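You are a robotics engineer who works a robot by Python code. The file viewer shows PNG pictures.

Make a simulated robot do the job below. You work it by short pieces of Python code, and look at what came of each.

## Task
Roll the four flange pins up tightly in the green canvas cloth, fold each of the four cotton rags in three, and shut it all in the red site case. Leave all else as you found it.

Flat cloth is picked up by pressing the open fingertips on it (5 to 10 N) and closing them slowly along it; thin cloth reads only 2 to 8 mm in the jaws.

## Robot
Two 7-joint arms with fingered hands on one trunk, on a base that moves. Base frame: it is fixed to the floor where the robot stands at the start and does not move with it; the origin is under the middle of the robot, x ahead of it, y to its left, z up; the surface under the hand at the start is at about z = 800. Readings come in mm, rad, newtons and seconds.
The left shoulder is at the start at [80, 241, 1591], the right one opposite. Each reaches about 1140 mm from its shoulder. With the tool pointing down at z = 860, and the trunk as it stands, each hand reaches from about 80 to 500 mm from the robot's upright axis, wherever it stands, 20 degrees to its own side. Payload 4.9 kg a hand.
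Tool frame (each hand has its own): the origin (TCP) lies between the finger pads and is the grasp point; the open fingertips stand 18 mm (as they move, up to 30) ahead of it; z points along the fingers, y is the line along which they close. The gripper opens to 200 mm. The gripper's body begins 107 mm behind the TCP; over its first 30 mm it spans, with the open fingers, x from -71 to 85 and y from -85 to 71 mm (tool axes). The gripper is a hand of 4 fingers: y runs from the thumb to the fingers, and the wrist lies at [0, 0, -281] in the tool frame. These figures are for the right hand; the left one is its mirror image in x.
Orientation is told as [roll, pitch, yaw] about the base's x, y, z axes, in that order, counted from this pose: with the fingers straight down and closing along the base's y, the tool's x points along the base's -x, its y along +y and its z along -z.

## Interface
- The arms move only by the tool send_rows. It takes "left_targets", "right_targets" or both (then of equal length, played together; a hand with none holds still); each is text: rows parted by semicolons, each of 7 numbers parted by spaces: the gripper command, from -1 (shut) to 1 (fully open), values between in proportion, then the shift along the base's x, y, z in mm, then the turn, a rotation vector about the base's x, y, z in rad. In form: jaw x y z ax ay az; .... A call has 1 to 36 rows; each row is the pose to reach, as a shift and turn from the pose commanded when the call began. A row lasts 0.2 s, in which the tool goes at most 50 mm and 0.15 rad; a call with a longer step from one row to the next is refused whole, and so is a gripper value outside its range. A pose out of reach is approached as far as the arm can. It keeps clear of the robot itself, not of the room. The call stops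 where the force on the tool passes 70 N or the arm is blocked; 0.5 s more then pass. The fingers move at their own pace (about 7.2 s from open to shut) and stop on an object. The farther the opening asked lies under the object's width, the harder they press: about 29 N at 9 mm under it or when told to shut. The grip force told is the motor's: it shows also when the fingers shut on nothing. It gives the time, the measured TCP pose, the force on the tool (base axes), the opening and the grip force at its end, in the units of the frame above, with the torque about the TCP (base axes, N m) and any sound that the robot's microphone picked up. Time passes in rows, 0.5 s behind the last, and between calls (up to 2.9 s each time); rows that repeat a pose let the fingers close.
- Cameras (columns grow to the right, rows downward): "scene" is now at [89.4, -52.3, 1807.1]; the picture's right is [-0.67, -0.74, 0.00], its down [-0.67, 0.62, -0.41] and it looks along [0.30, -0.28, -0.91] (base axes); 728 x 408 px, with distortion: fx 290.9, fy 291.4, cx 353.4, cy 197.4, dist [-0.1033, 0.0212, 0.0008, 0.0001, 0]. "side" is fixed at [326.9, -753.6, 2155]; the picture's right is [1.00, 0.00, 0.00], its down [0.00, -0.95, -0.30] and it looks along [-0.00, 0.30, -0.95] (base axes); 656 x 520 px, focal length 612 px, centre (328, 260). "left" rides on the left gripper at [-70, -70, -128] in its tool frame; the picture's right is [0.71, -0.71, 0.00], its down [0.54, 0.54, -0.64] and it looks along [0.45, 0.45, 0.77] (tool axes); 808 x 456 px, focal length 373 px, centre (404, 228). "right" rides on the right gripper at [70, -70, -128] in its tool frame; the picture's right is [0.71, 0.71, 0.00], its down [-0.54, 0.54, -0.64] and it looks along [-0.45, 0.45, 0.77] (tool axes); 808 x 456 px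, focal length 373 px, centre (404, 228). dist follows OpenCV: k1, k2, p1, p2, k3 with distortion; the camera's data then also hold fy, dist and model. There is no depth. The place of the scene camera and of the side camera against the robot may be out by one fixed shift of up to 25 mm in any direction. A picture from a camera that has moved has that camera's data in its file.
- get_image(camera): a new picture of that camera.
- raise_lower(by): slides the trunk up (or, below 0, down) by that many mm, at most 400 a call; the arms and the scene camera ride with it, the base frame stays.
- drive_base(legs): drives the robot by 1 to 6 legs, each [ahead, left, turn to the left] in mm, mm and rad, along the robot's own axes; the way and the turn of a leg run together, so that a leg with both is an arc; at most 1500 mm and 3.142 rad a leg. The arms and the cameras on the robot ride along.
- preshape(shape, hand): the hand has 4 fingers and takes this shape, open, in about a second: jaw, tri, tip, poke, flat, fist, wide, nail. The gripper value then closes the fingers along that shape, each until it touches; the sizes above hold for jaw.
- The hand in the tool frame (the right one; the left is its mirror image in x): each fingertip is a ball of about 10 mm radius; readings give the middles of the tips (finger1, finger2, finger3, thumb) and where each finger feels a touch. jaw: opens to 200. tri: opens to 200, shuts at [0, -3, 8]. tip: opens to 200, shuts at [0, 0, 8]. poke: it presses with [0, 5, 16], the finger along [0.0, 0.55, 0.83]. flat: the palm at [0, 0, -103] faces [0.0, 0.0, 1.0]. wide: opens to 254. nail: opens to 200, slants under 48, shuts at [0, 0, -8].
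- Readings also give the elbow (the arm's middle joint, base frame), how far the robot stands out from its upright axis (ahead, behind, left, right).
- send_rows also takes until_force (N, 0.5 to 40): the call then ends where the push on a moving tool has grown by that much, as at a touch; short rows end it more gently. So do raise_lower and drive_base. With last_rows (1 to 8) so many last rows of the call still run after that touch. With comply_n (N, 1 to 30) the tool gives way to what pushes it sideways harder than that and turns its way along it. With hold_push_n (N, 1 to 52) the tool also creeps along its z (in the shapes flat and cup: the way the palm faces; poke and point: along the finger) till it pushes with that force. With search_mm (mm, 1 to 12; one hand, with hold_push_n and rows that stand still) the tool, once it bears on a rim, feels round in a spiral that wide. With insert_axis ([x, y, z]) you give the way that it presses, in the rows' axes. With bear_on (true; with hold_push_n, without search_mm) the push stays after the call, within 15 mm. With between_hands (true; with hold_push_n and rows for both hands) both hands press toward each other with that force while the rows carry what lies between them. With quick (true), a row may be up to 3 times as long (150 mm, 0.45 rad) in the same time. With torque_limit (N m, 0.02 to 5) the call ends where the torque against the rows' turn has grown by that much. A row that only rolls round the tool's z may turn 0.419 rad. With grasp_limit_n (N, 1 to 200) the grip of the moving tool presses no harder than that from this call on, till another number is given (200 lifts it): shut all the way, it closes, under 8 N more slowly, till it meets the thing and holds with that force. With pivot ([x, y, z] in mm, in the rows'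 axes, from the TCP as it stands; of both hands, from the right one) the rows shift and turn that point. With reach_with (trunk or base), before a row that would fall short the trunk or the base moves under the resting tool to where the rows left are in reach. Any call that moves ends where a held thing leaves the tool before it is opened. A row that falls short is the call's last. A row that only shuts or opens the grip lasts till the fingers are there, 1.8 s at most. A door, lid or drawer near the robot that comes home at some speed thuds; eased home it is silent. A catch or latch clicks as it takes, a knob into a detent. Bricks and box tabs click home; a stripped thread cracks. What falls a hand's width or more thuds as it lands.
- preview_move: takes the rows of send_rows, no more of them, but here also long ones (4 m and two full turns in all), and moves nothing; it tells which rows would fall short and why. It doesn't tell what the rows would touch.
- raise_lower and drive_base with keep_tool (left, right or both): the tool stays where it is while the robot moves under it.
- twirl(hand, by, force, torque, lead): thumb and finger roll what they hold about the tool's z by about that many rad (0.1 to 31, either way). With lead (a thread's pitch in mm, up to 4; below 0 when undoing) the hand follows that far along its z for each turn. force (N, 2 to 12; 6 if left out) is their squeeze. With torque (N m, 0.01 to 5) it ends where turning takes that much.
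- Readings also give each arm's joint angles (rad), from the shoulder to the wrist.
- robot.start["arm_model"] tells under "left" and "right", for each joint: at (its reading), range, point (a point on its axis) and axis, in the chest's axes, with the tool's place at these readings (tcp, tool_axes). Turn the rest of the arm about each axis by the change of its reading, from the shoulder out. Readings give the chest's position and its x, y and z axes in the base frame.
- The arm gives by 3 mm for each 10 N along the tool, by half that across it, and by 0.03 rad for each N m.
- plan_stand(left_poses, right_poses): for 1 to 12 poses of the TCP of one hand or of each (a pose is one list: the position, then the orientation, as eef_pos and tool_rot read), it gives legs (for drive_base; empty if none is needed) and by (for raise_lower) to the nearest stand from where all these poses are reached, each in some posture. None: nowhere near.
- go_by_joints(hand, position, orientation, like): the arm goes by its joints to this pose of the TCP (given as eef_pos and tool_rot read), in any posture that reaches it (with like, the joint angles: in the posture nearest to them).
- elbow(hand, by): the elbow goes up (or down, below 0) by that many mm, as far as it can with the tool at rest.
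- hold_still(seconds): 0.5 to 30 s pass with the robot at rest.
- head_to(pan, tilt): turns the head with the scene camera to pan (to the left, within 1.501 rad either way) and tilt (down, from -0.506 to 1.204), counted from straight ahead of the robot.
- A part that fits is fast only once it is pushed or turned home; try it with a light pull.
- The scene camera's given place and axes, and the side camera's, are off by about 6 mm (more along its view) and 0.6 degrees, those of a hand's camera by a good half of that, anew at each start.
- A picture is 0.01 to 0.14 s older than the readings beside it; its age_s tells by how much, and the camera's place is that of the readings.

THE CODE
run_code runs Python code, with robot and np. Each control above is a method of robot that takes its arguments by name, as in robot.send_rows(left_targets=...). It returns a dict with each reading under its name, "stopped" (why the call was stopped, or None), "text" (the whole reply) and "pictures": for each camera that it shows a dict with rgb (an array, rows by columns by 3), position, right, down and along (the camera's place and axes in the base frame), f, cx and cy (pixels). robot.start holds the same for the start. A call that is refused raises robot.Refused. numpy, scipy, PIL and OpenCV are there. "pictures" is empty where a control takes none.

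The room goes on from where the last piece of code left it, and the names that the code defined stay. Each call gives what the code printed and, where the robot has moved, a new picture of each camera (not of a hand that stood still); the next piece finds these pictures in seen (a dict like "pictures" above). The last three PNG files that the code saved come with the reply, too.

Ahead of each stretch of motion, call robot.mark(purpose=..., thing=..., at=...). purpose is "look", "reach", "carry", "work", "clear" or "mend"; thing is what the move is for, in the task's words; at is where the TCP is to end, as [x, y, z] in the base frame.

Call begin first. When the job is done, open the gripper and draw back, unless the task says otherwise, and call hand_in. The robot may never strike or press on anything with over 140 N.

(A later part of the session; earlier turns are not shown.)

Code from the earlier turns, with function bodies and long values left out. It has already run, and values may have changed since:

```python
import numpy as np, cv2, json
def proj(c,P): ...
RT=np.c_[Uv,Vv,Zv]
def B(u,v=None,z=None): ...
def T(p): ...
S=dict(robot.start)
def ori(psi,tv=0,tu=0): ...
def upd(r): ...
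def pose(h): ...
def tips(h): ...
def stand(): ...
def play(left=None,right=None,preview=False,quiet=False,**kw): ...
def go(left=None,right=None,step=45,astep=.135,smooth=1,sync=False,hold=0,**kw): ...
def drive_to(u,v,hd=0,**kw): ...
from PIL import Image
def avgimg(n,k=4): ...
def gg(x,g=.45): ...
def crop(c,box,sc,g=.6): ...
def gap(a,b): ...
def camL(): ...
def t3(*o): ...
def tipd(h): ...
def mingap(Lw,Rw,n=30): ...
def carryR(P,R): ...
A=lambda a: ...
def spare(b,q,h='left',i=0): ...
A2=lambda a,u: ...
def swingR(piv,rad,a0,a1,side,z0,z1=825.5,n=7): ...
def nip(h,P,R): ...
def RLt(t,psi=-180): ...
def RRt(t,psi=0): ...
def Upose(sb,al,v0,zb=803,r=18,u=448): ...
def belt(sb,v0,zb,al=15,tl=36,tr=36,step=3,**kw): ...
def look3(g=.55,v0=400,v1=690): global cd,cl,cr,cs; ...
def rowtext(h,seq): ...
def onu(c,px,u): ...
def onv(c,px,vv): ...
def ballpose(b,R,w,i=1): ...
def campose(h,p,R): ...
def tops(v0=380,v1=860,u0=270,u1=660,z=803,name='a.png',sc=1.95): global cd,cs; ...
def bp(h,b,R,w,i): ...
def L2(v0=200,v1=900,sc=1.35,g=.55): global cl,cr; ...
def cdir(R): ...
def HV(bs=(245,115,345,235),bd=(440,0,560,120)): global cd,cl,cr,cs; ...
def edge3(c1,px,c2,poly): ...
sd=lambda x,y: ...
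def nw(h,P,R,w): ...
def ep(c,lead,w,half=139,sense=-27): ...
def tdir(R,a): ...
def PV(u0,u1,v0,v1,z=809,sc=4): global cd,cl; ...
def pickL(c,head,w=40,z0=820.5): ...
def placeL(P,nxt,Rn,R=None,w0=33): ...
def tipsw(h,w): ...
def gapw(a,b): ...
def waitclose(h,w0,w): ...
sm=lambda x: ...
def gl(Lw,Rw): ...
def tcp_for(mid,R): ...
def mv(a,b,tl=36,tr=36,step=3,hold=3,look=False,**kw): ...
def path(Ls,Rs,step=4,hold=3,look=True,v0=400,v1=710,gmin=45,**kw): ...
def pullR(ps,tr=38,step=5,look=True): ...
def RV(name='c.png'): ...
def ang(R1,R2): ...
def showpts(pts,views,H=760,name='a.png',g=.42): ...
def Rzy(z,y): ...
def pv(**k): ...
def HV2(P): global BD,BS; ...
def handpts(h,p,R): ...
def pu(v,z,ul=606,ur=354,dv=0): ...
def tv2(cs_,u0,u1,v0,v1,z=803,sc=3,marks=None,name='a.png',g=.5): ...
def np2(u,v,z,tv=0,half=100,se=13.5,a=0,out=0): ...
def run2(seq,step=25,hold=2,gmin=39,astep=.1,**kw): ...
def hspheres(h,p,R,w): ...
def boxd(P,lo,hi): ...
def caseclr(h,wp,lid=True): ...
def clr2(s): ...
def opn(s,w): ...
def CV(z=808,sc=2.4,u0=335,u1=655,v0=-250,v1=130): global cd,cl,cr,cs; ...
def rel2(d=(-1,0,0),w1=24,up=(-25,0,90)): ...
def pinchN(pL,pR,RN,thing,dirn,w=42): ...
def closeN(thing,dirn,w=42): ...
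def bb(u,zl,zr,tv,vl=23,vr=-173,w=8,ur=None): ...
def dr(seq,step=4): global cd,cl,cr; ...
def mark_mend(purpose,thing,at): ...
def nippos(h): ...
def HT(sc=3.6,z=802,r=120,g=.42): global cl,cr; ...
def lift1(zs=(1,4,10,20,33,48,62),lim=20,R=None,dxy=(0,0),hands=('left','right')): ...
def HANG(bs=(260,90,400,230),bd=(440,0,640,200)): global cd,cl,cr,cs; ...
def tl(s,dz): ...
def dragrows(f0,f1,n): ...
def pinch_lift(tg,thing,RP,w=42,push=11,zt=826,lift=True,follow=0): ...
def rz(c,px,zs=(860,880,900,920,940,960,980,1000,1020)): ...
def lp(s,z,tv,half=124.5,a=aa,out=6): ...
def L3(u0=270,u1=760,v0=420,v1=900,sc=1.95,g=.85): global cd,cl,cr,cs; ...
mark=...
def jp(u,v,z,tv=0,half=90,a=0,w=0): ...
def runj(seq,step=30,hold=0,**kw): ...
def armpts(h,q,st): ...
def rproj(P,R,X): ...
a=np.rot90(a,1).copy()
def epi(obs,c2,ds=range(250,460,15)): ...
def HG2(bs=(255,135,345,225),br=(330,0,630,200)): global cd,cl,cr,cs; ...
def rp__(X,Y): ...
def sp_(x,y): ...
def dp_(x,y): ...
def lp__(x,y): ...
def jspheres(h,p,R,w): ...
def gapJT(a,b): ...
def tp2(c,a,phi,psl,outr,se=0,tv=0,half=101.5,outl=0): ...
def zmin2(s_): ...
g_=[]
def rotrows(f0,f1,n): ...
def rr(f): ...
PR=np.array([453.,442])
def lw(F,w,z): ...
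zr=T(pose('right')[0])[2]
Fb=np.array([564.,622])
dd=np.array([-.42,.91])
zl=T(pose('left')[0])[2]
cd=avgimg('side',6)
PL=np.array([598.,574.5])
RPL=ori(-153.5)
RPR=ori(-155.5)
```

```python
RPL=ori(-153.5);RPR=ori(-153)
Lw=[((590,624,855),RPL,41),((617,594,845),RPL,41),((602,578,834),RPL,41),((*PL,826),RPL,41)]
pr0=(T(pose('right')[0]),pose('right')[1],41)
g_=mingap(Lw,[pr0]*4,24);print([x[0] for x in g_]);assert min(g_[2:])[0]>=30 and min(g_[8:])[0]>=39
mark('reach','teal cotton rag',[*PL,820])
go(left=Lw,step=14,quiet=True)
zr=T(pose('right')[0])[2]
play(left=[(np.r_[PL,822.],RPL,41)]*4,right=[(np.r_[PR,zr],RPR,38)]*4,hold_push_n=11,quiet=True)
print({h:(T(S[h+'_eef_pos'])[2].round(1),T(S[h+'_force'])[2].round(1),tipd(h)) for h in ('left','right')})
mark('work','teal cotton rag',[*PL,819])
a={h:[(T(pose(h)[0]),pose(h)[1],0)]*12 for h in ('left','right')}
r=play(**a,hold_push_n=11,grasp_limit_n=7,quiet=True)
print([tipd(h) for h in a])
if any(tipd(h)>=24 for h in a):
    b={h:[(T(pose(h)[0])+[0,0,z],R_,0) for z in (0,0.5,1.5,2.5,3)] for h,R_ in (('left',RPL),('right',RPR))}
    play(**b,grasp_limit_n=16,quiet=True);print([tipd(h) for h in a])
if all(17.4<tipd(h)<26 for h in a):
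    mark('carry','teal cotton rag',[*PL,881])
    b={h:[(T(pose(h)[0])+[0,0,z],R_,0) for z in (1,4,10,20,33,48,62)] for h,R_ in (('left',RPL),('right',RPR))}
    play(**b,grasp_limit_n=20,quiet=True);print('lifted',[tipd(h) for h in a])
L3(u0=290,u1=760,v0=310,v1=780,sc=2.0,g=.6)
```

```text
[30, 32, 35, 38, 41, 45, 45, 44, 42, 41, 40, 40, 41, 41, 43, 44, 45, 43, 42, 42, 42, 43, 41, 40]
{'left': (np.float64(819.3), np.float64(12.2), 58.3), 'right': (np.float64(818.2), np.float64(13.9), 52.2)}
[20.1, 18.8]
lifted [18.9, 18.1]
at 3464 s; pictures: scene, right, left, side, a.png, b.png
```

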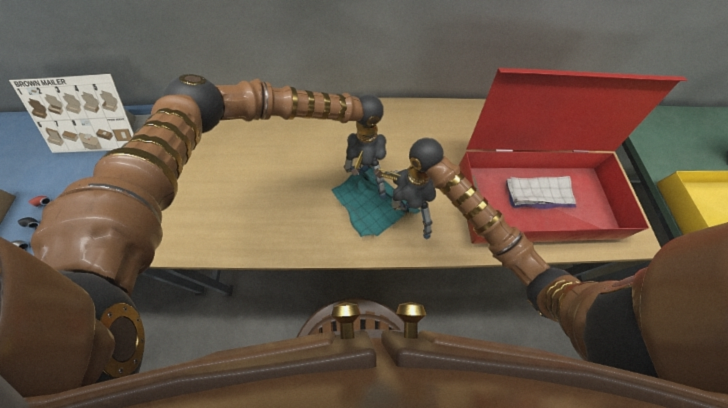

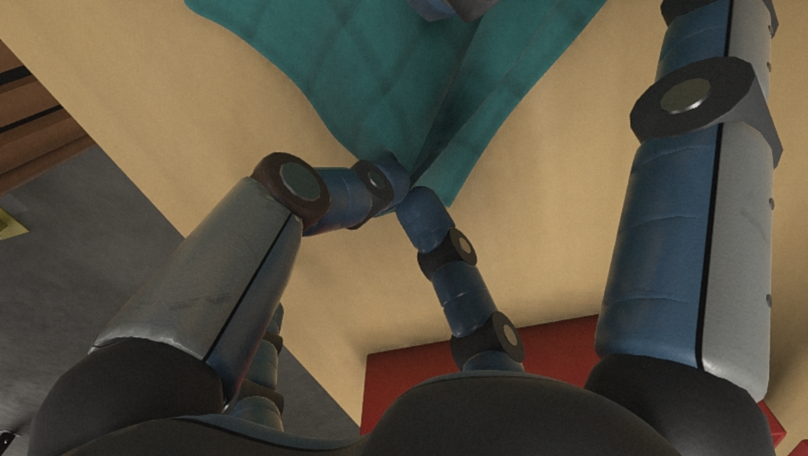

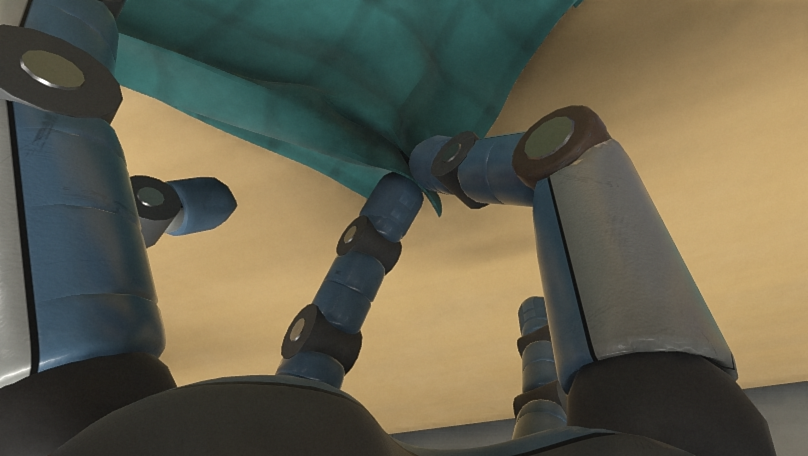

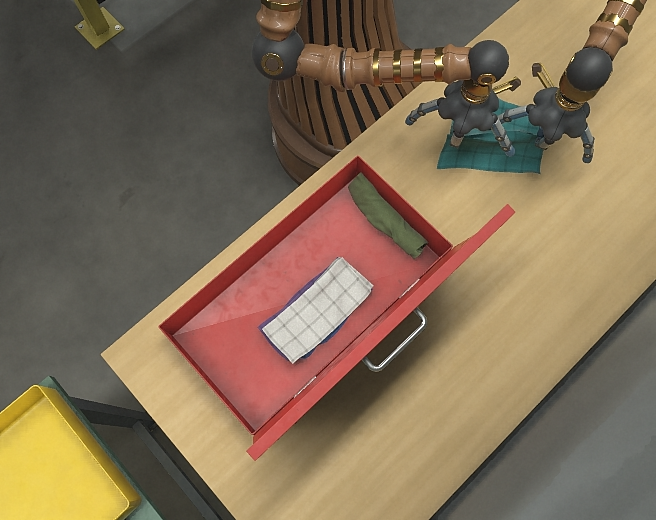

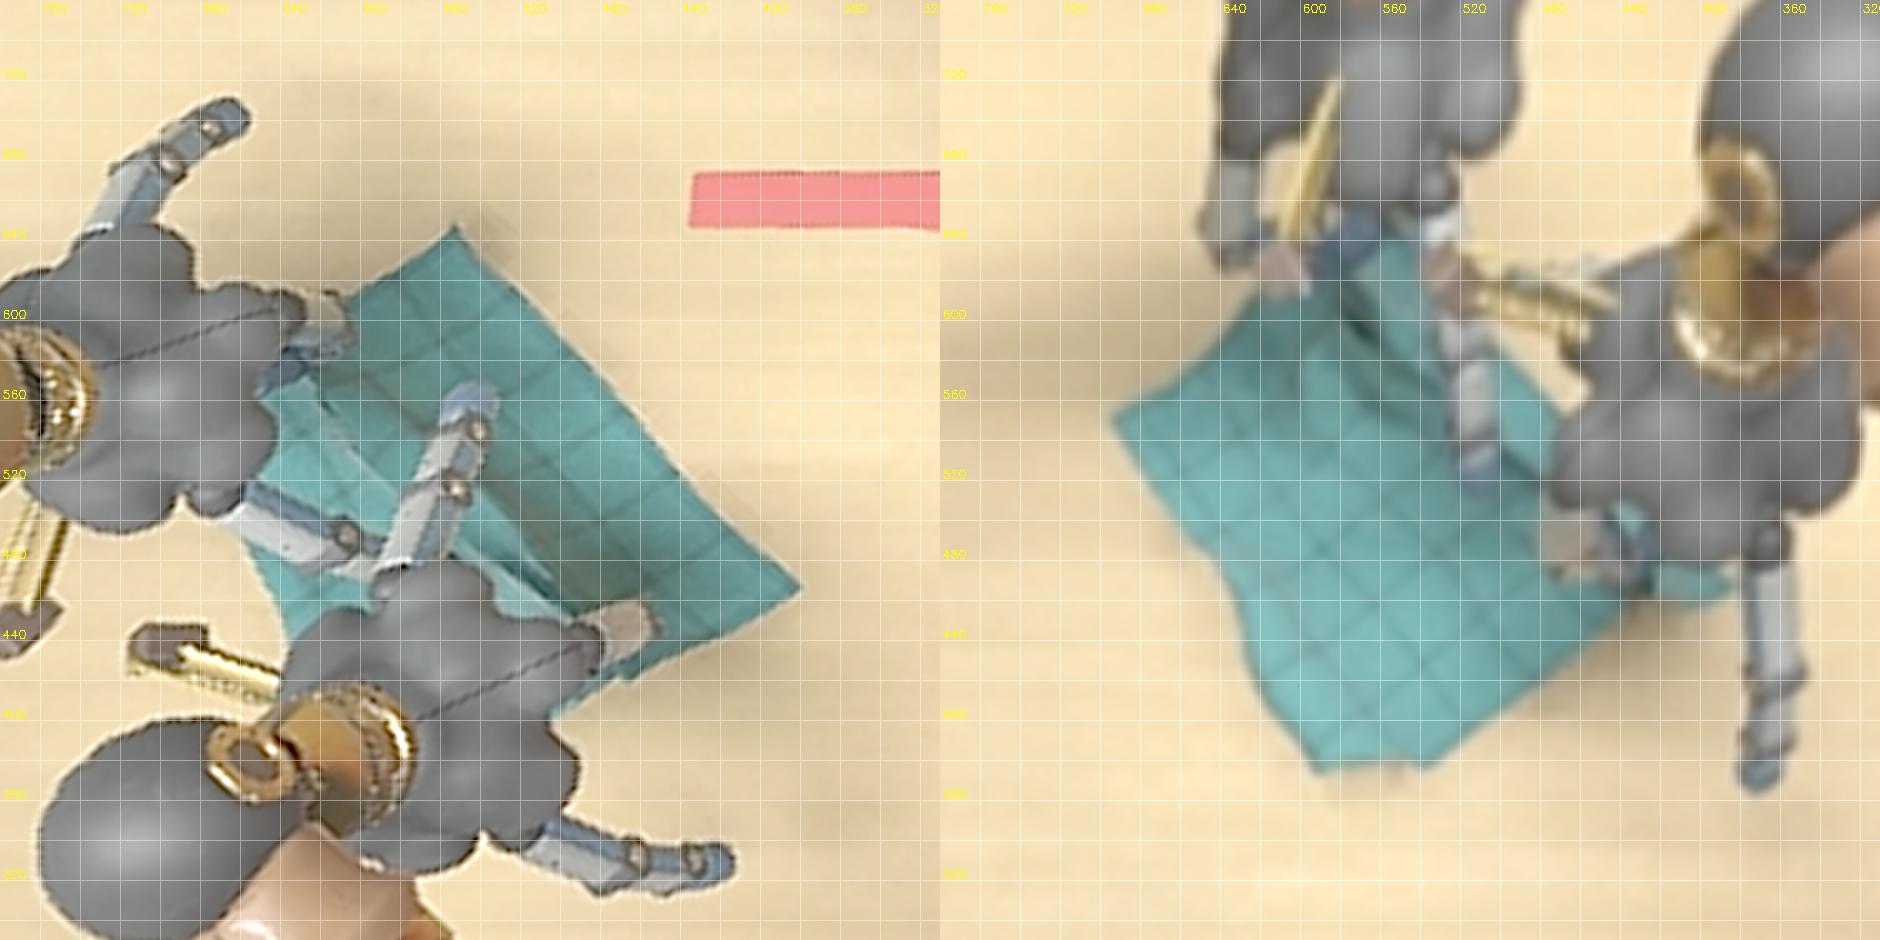

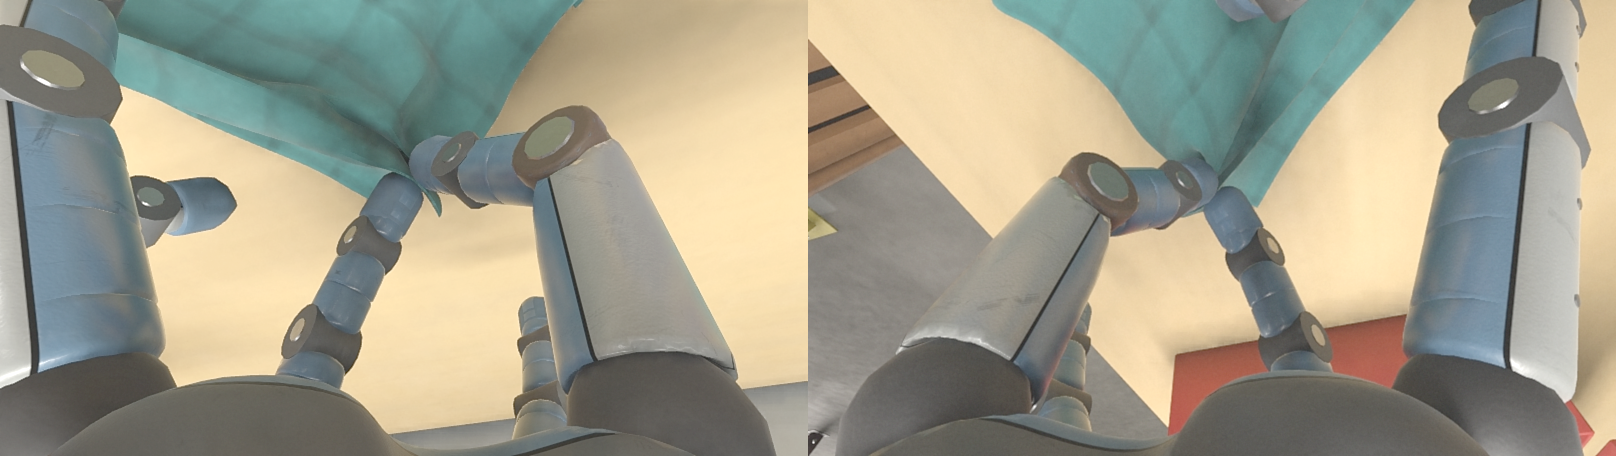

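```python
nl,nr=nippos('left'),nippos('right');c=(nl+nr)/2;d=nl-nr;a0=np.degrees(np.arctan2(-d[0],d[1]));hf=np.linalg.norm(d)/2;print(c,a0,hf)
SE=-15
seq=[np2(c[0]-12,c[1]+22,940,-2,hf+.3,se=-15.5,a=a0+3),np2(500,580,1005,-8,hf+.8,se=SE,a=-26),np2(495,620,1045,-13,hf+1.2,se=SE,a=-8),np2(495,635,1060,-15,hf+1.5,se=SE,a=0)]
Lw=[s[0] for s in seq];Rw=[s[1] for s in seq];print([x[0] for x in mingap(Lw,Rw,20)],pv(left=Lw,right=Rw,sync=True))
mark('carry','teal cotton rag',[495,735,1160])
run2(seq,step=30,hold=0,astep=.11,gmin=38)
upd(robot.raise_lower(by=100))
print(stand(),nippos('left'),nippos('right'),tipd('left'),tipd('right'),T(S['right_elbow']))
HANG(bs=(270,90,410,230),bd=(456,0,656,200))
```

```text
[522.5 514.3 869. ] -44.16405620273908 99.86127631557297
[54, 52, 50, 47, 45, 43, 42, 42, 42, 42, 42, 42, 42, 41, 42, 42, 42, 42, 42, 42] OK
gap (41, 199) FL [-0.7 -0.6 -2.2] FR [-0.1  1.7  0.6] tipd 18.8 18.0 None
(np.float64(-49.25982546422365), np.float64(606.2272837766659), np.float64(-0.23983498024058833), 1601.1) [ 494.8  735.5 1158.9] [ 495.   532.6 1159.2] 19.2 18.0 [ 345.5  125.5 1399. ]
at 3471 s; pictures: scene, right, left, side, b.png, a.png
```

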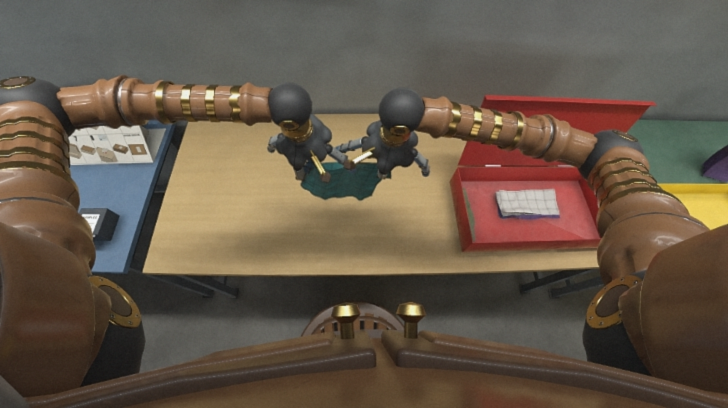

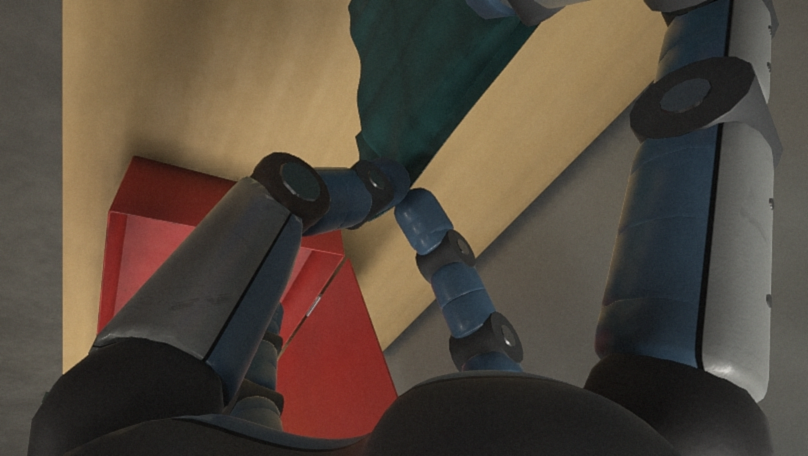

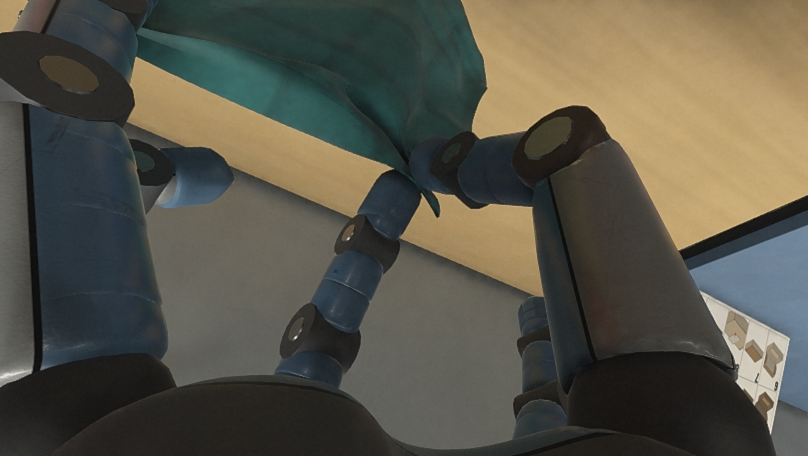

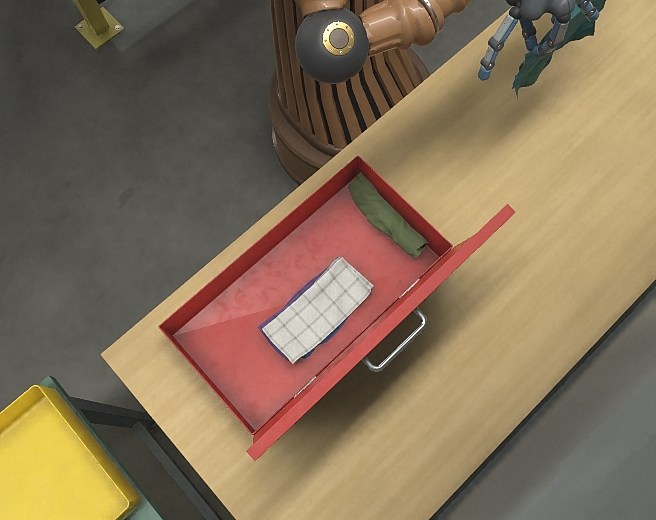

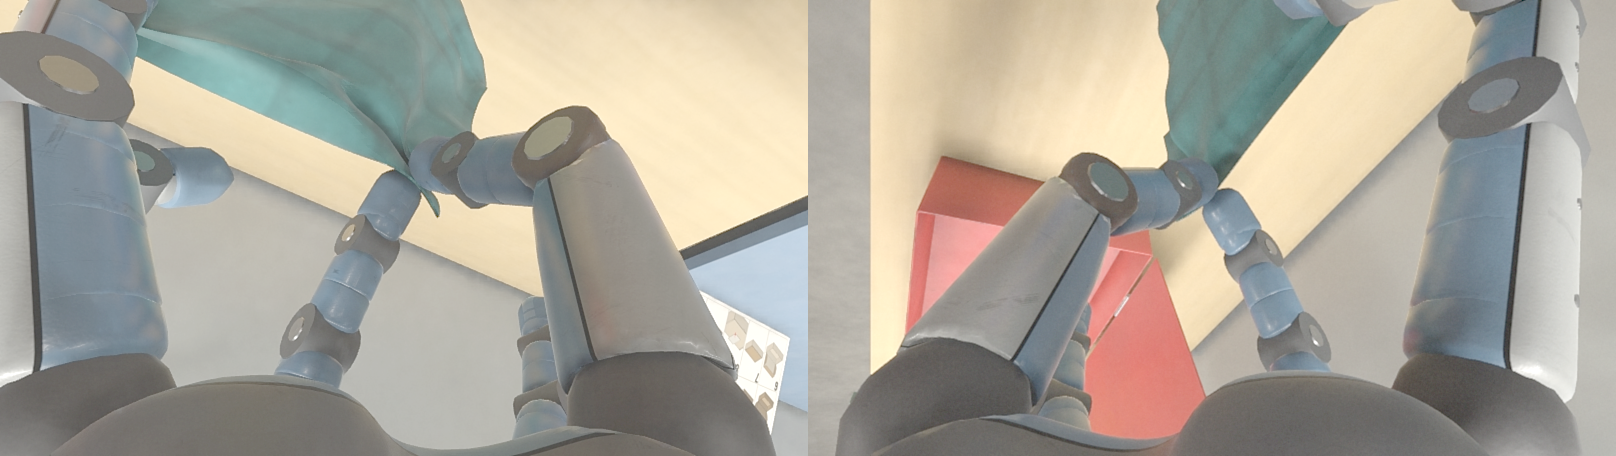

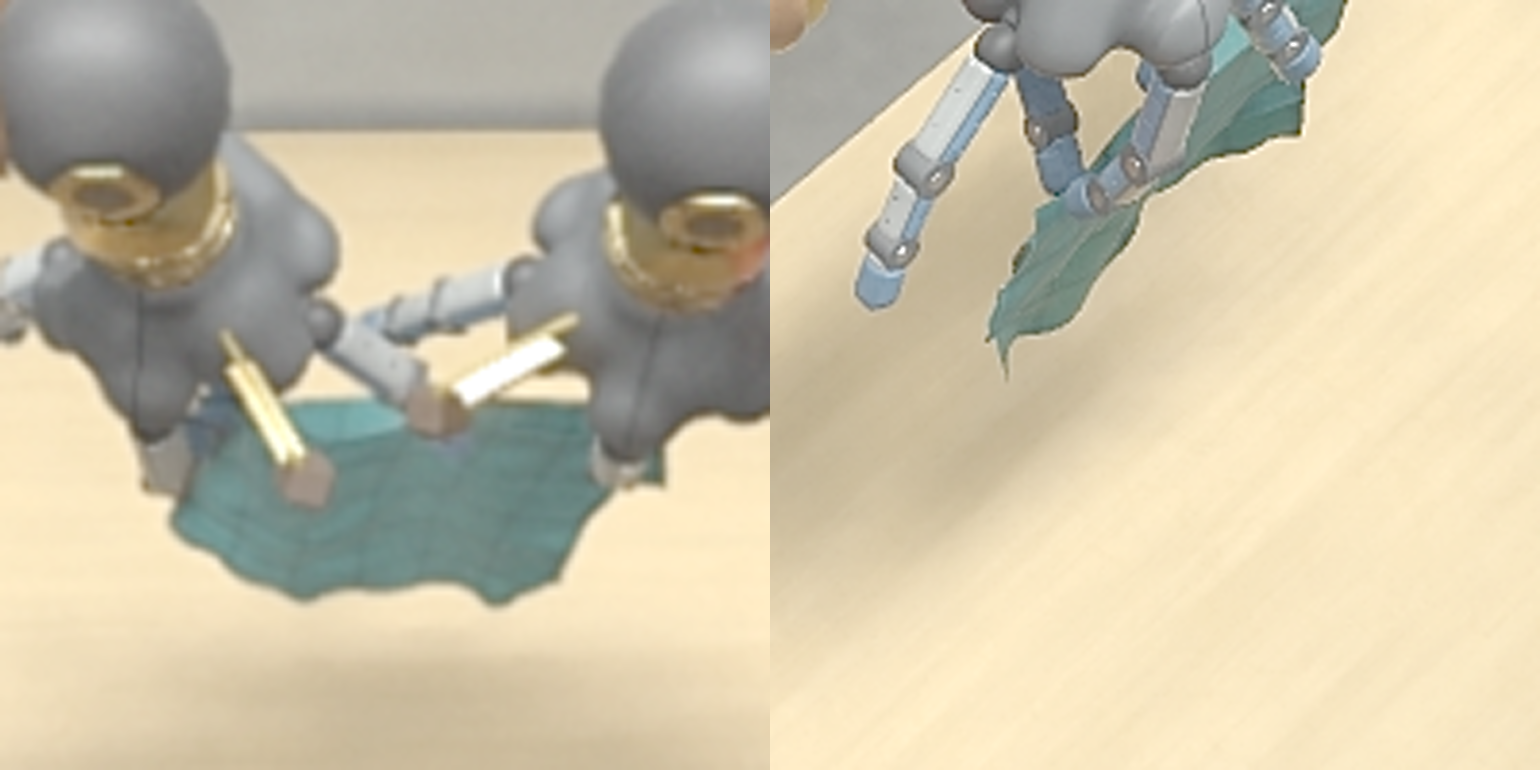

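```python
cs=avgimg('scene',10);cd=avgimg('side',8);cl=camL();cr=avgimg('right',6)
t3((cs,(301.3,184.5)),(cl,(486,88)))
t3((cs,(371.8,195.1)),(cr,(350,10)))
t3((cs,(371.8,195.1)),(cd,(512.6,88.3)))
t3((cs,(390.5,178)),(cd,(517,97.4)))
t3((cr,(356,135)),(cd,(517,97.4)))
for px in ((325,199),(360,199.5),(345,196),(312,192)): rz(cs,px,zs=(940,960,980,1000,1020))
Image.fromarray(np.hstack([crop(cs,(290,150,400,215),9,.4),crop(cd,(500,0,620,110),5.318,.4)[:585]])).save('a.png')
Image.fromarray(np.hstack([crop(cl,(320,0,520,230),4,.4),crop(cr,(320,0,520,230),4,.35)])).save('b.png')
```

```text
[ 493.  776. 1046.] [2.4, 2.4]
[483. 556. 987.] [0.3, 0.3]
[486. 556. 983.] [1.0, 1.0]
[ 519.  502. 1042.] [4.6, 4.6]
[ 515.  499. 1046.] [8.5, 8.5]
(325, 199) [[493, 712, 940], [483, 710, 960], [473, 707, 980], [463, 705, 1000], [453, 703, 1020]]
(360, 199.5) [[491, 593, 940], [481, 594, 960], [471, 594, 980], [461, 595, 1000], [451, 595, 1020]]
(345, 196) [[504, 644, 940], [494, 643, 960], [484, 643, 980], [474, 642, 1000], [463, 642, 1020]]
(312, 192) [[520, 758, 940], [509, 754, 960], [499, 751, 980], [488, 748, 1000], [478, 745, 1020]]
at 3471 s; pictures: a.png, b.png
```

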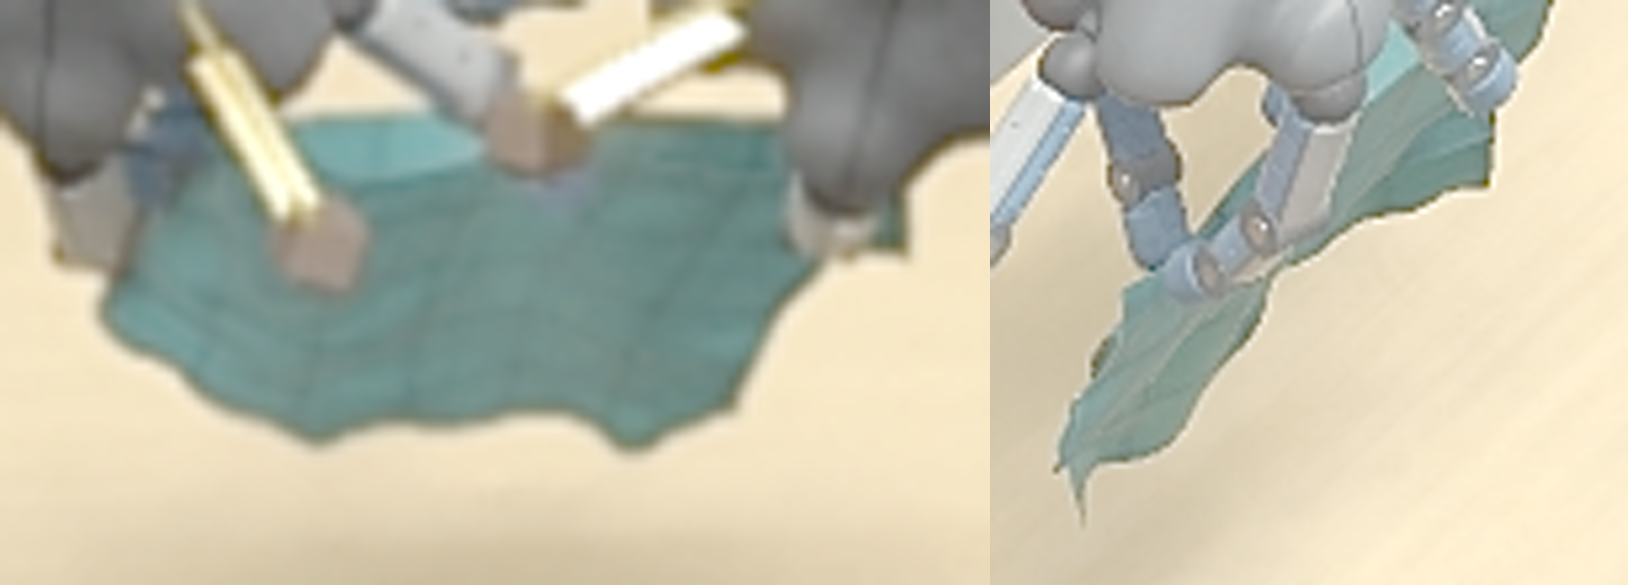

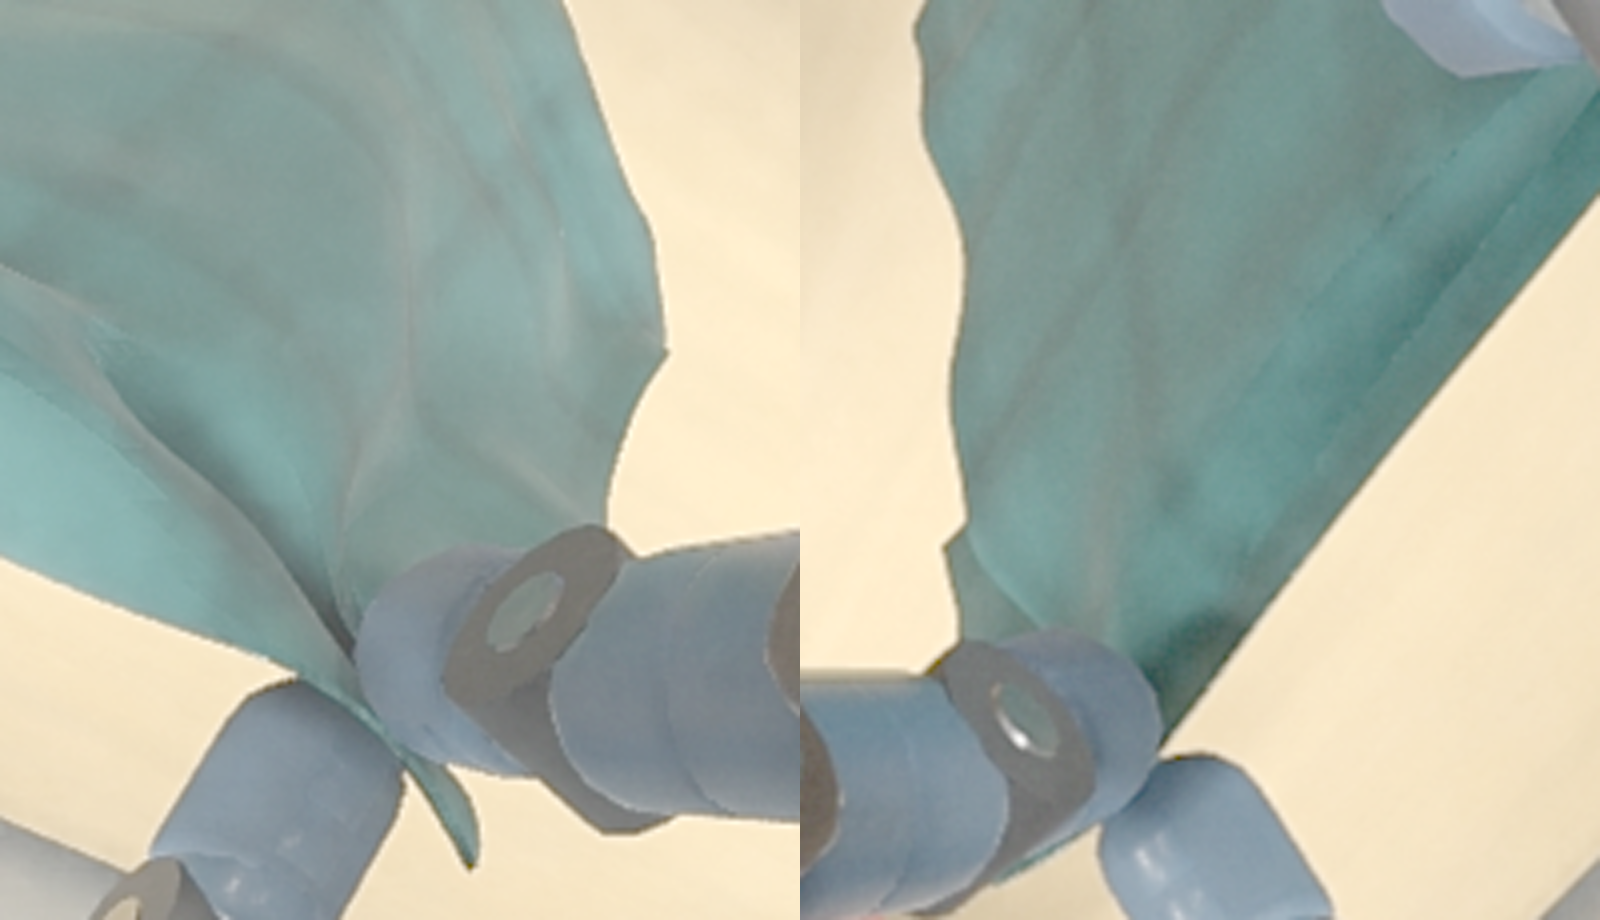

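```python
hf=101.4
seq=[np2(495,635,1150,-10,hf,se=SE,a=-20),np2(500,635,1130,0,hf,se=SE,a=-45),np2(500,630,1100,10,hf,se=SE,a=-62)]
Lw=[s[0] for s in seq];Rw=[s[1] for s in seq];print([x[0] for x in mingap(Lw,Rw,20)],pv(left=Lw,right=Rw,sync=True))
mark('look','teal cotton rag',[590,678,1100])
run2(seq,step=30,hold=3,astep=.11,gmin=38)
cs=avgimg('scene',8);cd=avgimg('side',10);cl=camL();cr=avgimg('right',6)
Image.fromarray(crop(cd,(476,0,656,150),8,.45)).save('a.png')
Image.fromarray(np.hstack([gg(cl['rgb'],.45),gg(cr['rgb'],.45)])).save('b.png')
```

```text
[42, 41, 41, 41, 41, 41, 42, 41, 41, 41, 41, 41, 41, 41, 41, 41, 41, 41, 42, 42] OK
gap (41, 198) FL [-1.7  1.1 -1.4] FR [0.8 0.1 0.4] tipd 19.3 19.3 None
at 3476 s; pictures: scene, right, left, side, a.png, b.png
```

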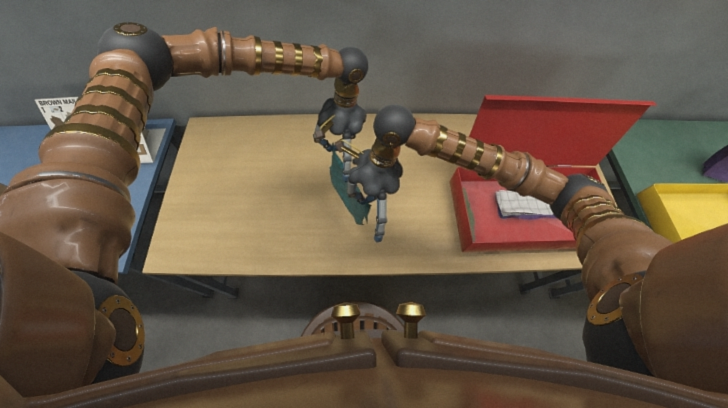

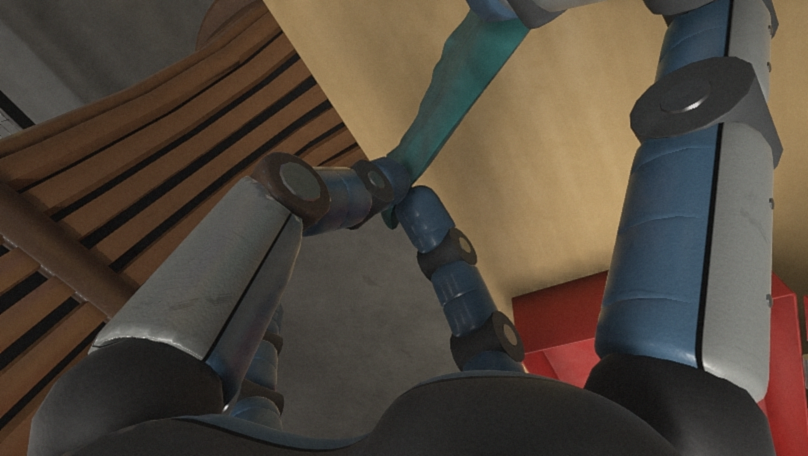

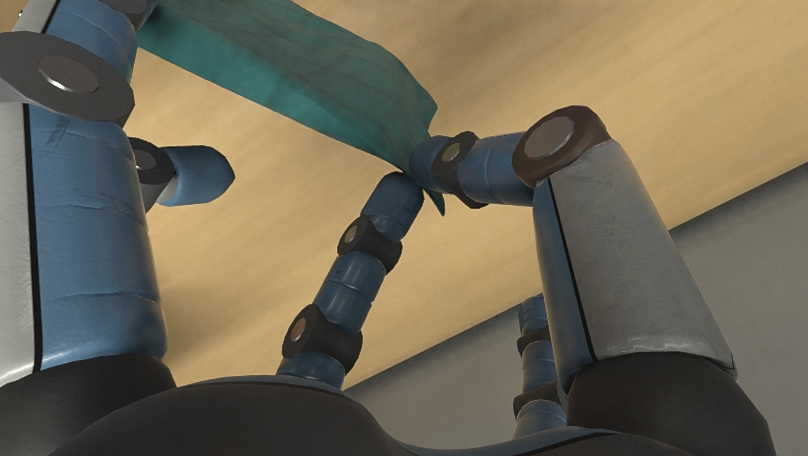

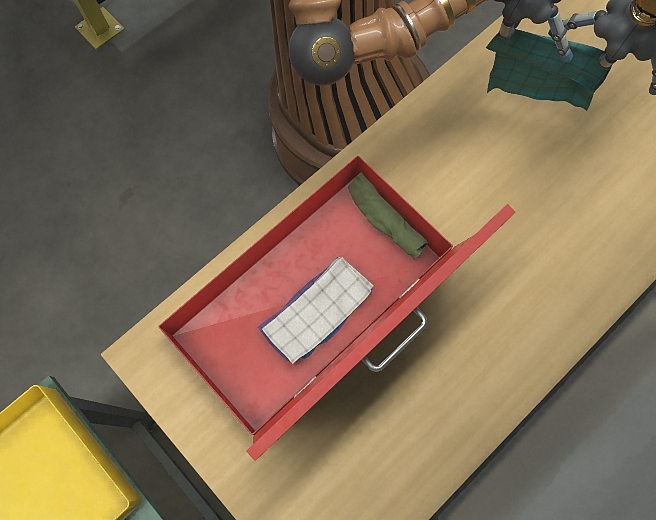

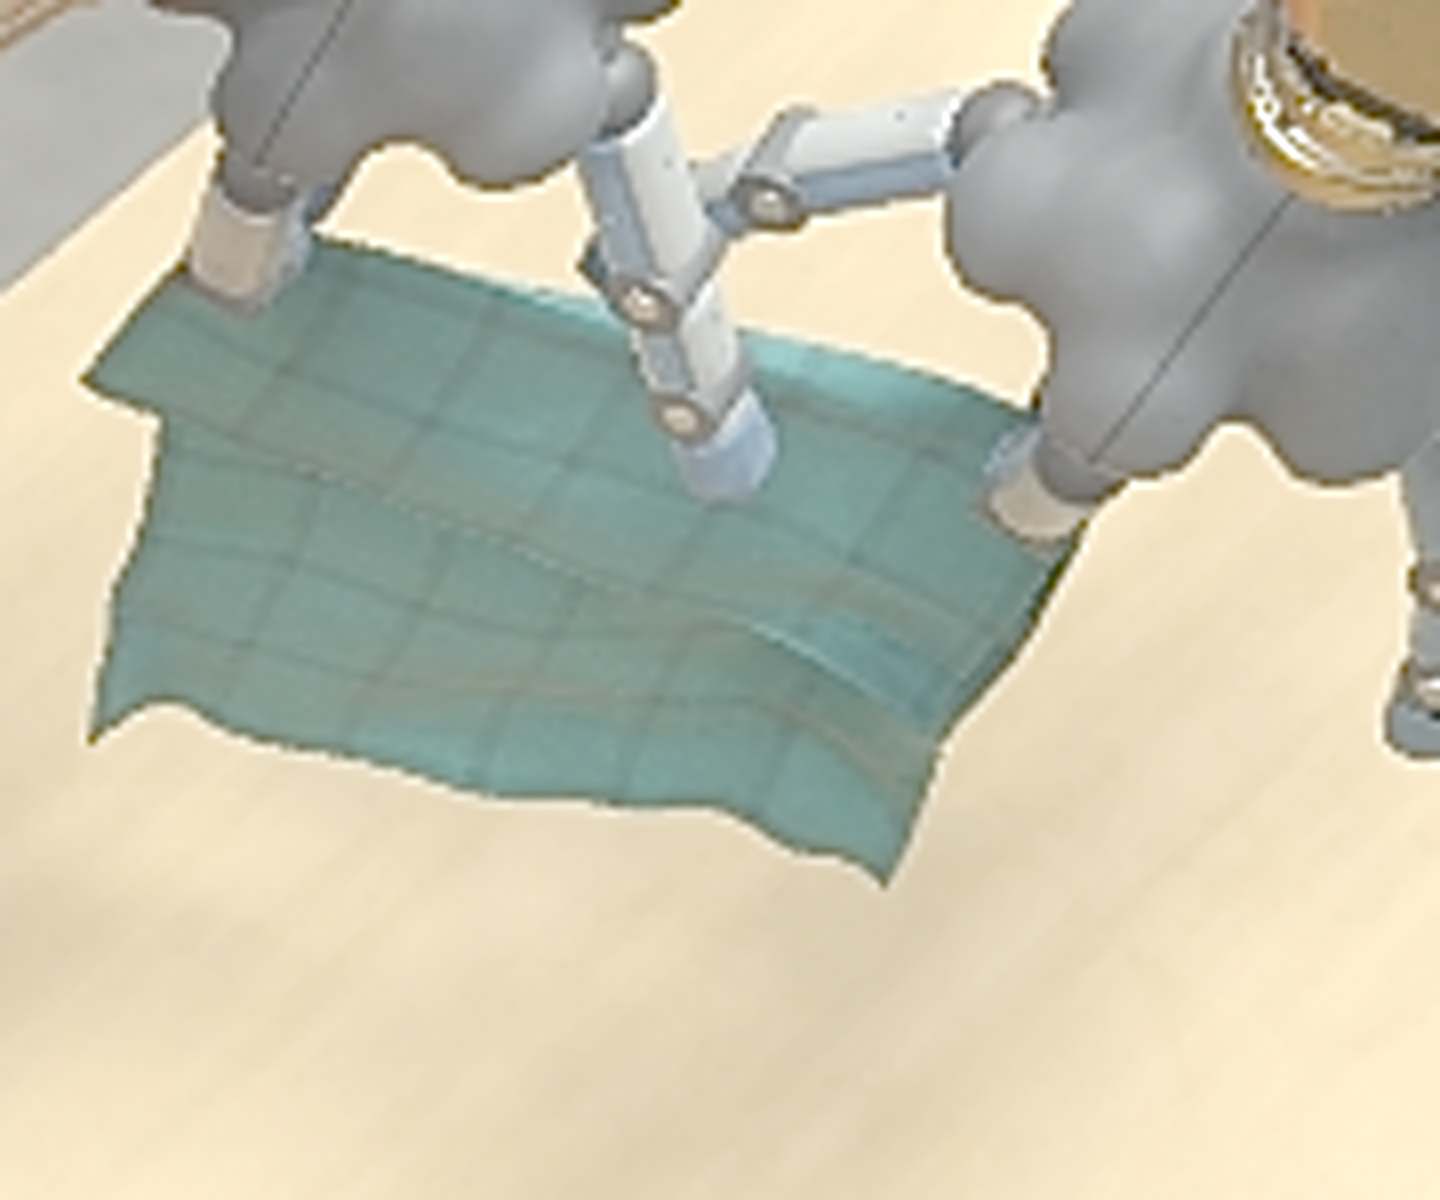

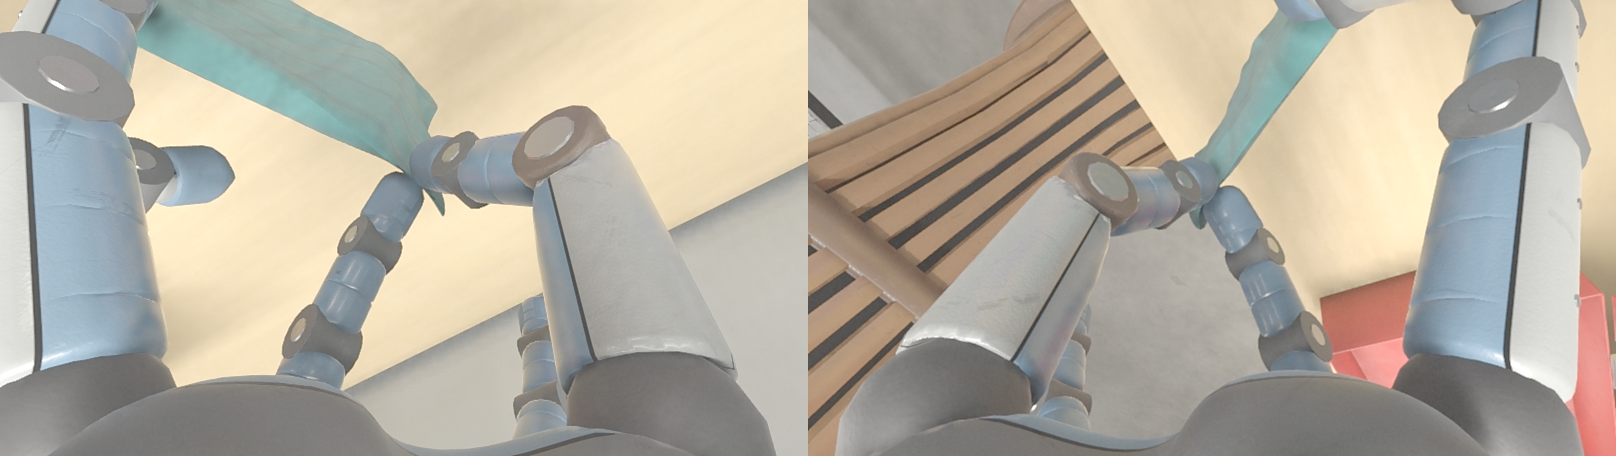

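```python
def hangview(c_,off=0,sc=3.2,s0=-160,s1=160,z1=20,z0=-260,g=.45):
    nl,nr=nippos('left'),nippos('right');c=(nl+nr)/2;d=(nl-nr);d[2]=0;d/=np.linalg.norm(d);n=np.array([d[1],-d[0],0])
    s=np.arange(s0,s1,1/sc);z=np.arange(z1,z0,-1/sc);SS,ZZ=np.meshgrid(s,z)
    P=c+n*off+SS[...,None]*d+ZZ[...,None]*np.array([0,0,1.])
    Pb=(P.reshape(-1,3))@RT.T
    px=np.array(proj(c_,Pb)).reshape(SS.shape+(-1,))[...,:2].astype(np.float32)
    im=gg(cv2.remap(c_['rgb'],px[...,0],px[...,1],cv2.INTER_CUBIC),g).copy()
    for zz in range(0,z0,-20):
        y=int((z1-zz)*sc);cv2.line(im,(0,y),(im.shape[1],y),(255,255,255),1);cv2.putText(im,str(zz),(2,y-2),0,.45,(255,0,0),1)
    for ss in range(-140,160,20):
        x=int((ss-s0)*sc);cv2.line(im,(x,0),(x,im.shape[0]),(255,255,255),1);cv2.putText(im,str(ss),(x+2,12),0,.4,(255,0,0),1)
    return im
print(np.allclose(B(np.array([1.,2,3])),RT@np.array([1.,2,3])))
Image.fromarray(np.hstack([hangview(cd,sc=2.9),hangview(cl,sc=2.9)])).save('a.png')
t3((cd,(476+90/8,742/8)),(cs,(363,224)))
t3((cd,(476+885/8,885/8)),(cl,(437,108)))
```

```text
True
[427. 581. 874.] [1.0, 1.0]
[628. 705. 892.] [3.7, 3.7]
at 3476 s; pictures: a.png
```

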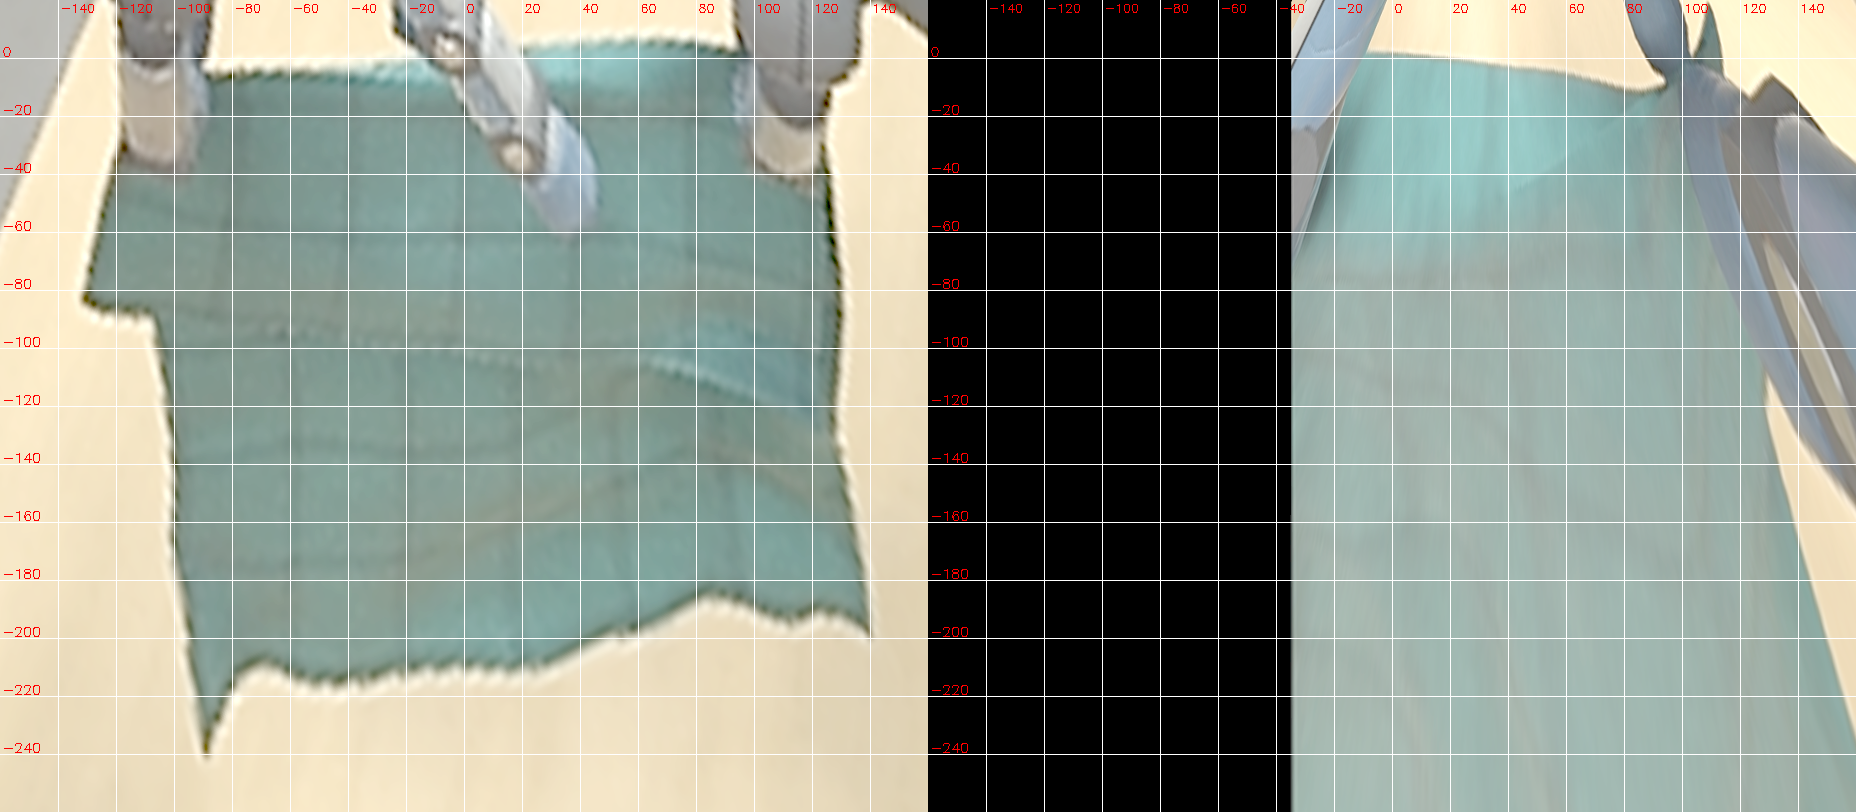

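```python
seq=[np2(500,635,1130,0,hf,se=SE,a=-45),np2(495,636,1155,-10,hf,se=SE,a=-20),np2(495,637,1170,-15,hf,se=SE,a=0)]
mark('carry','teal cotton rag',[495,20,1170])
run2(seq,step=34,hold=0,astep=.12,gmin=38)
drive_to(-47,-115,0)
print(stand(),nippos('left'),nippos('right'),tipd('left'),tipd('right'))
HANG(bs=(270,90,410,230),bd=(190,170,390,370))
```

```text
gap (41, 199) FL [-1.2  0.  -0.7] FR [-0.2  1.3  0.2] tipd 19.6 19.3 None
left T [ 503.    20.4 1179. ] psi,tv,tu [-106.4  -14.5   -0.3] F [-0.6 -1.2 -2.4] w 14.1 g 20.1 q [0.79, 1.45, -1.89, 2.26, 1.01, -1.4, 1.3]
right T [ 487.1 -180.  1178.1] psi,tv,tu [-106.5  -14.8   -0.5] F [-0.1  2.   0. ] w 0.0 g 20.1 q [0.7, 1.29, -1.8, 2.24, 0.94, -1.57, 1.83]
t 3483.0 stand [ -58.8  -99.1   -1.4 1601. ]
(np.float64(-58.7873337314422), np.float64(-99.122648233126), np.float64(-1.3857505705022357), 1601.0) [ 491.2   23.  1169.8] [ 487.4 -178.7 1169.9] 19.6 19.3
at 3483 s; pictures: scene, right, left, side, b.png, a.png
```

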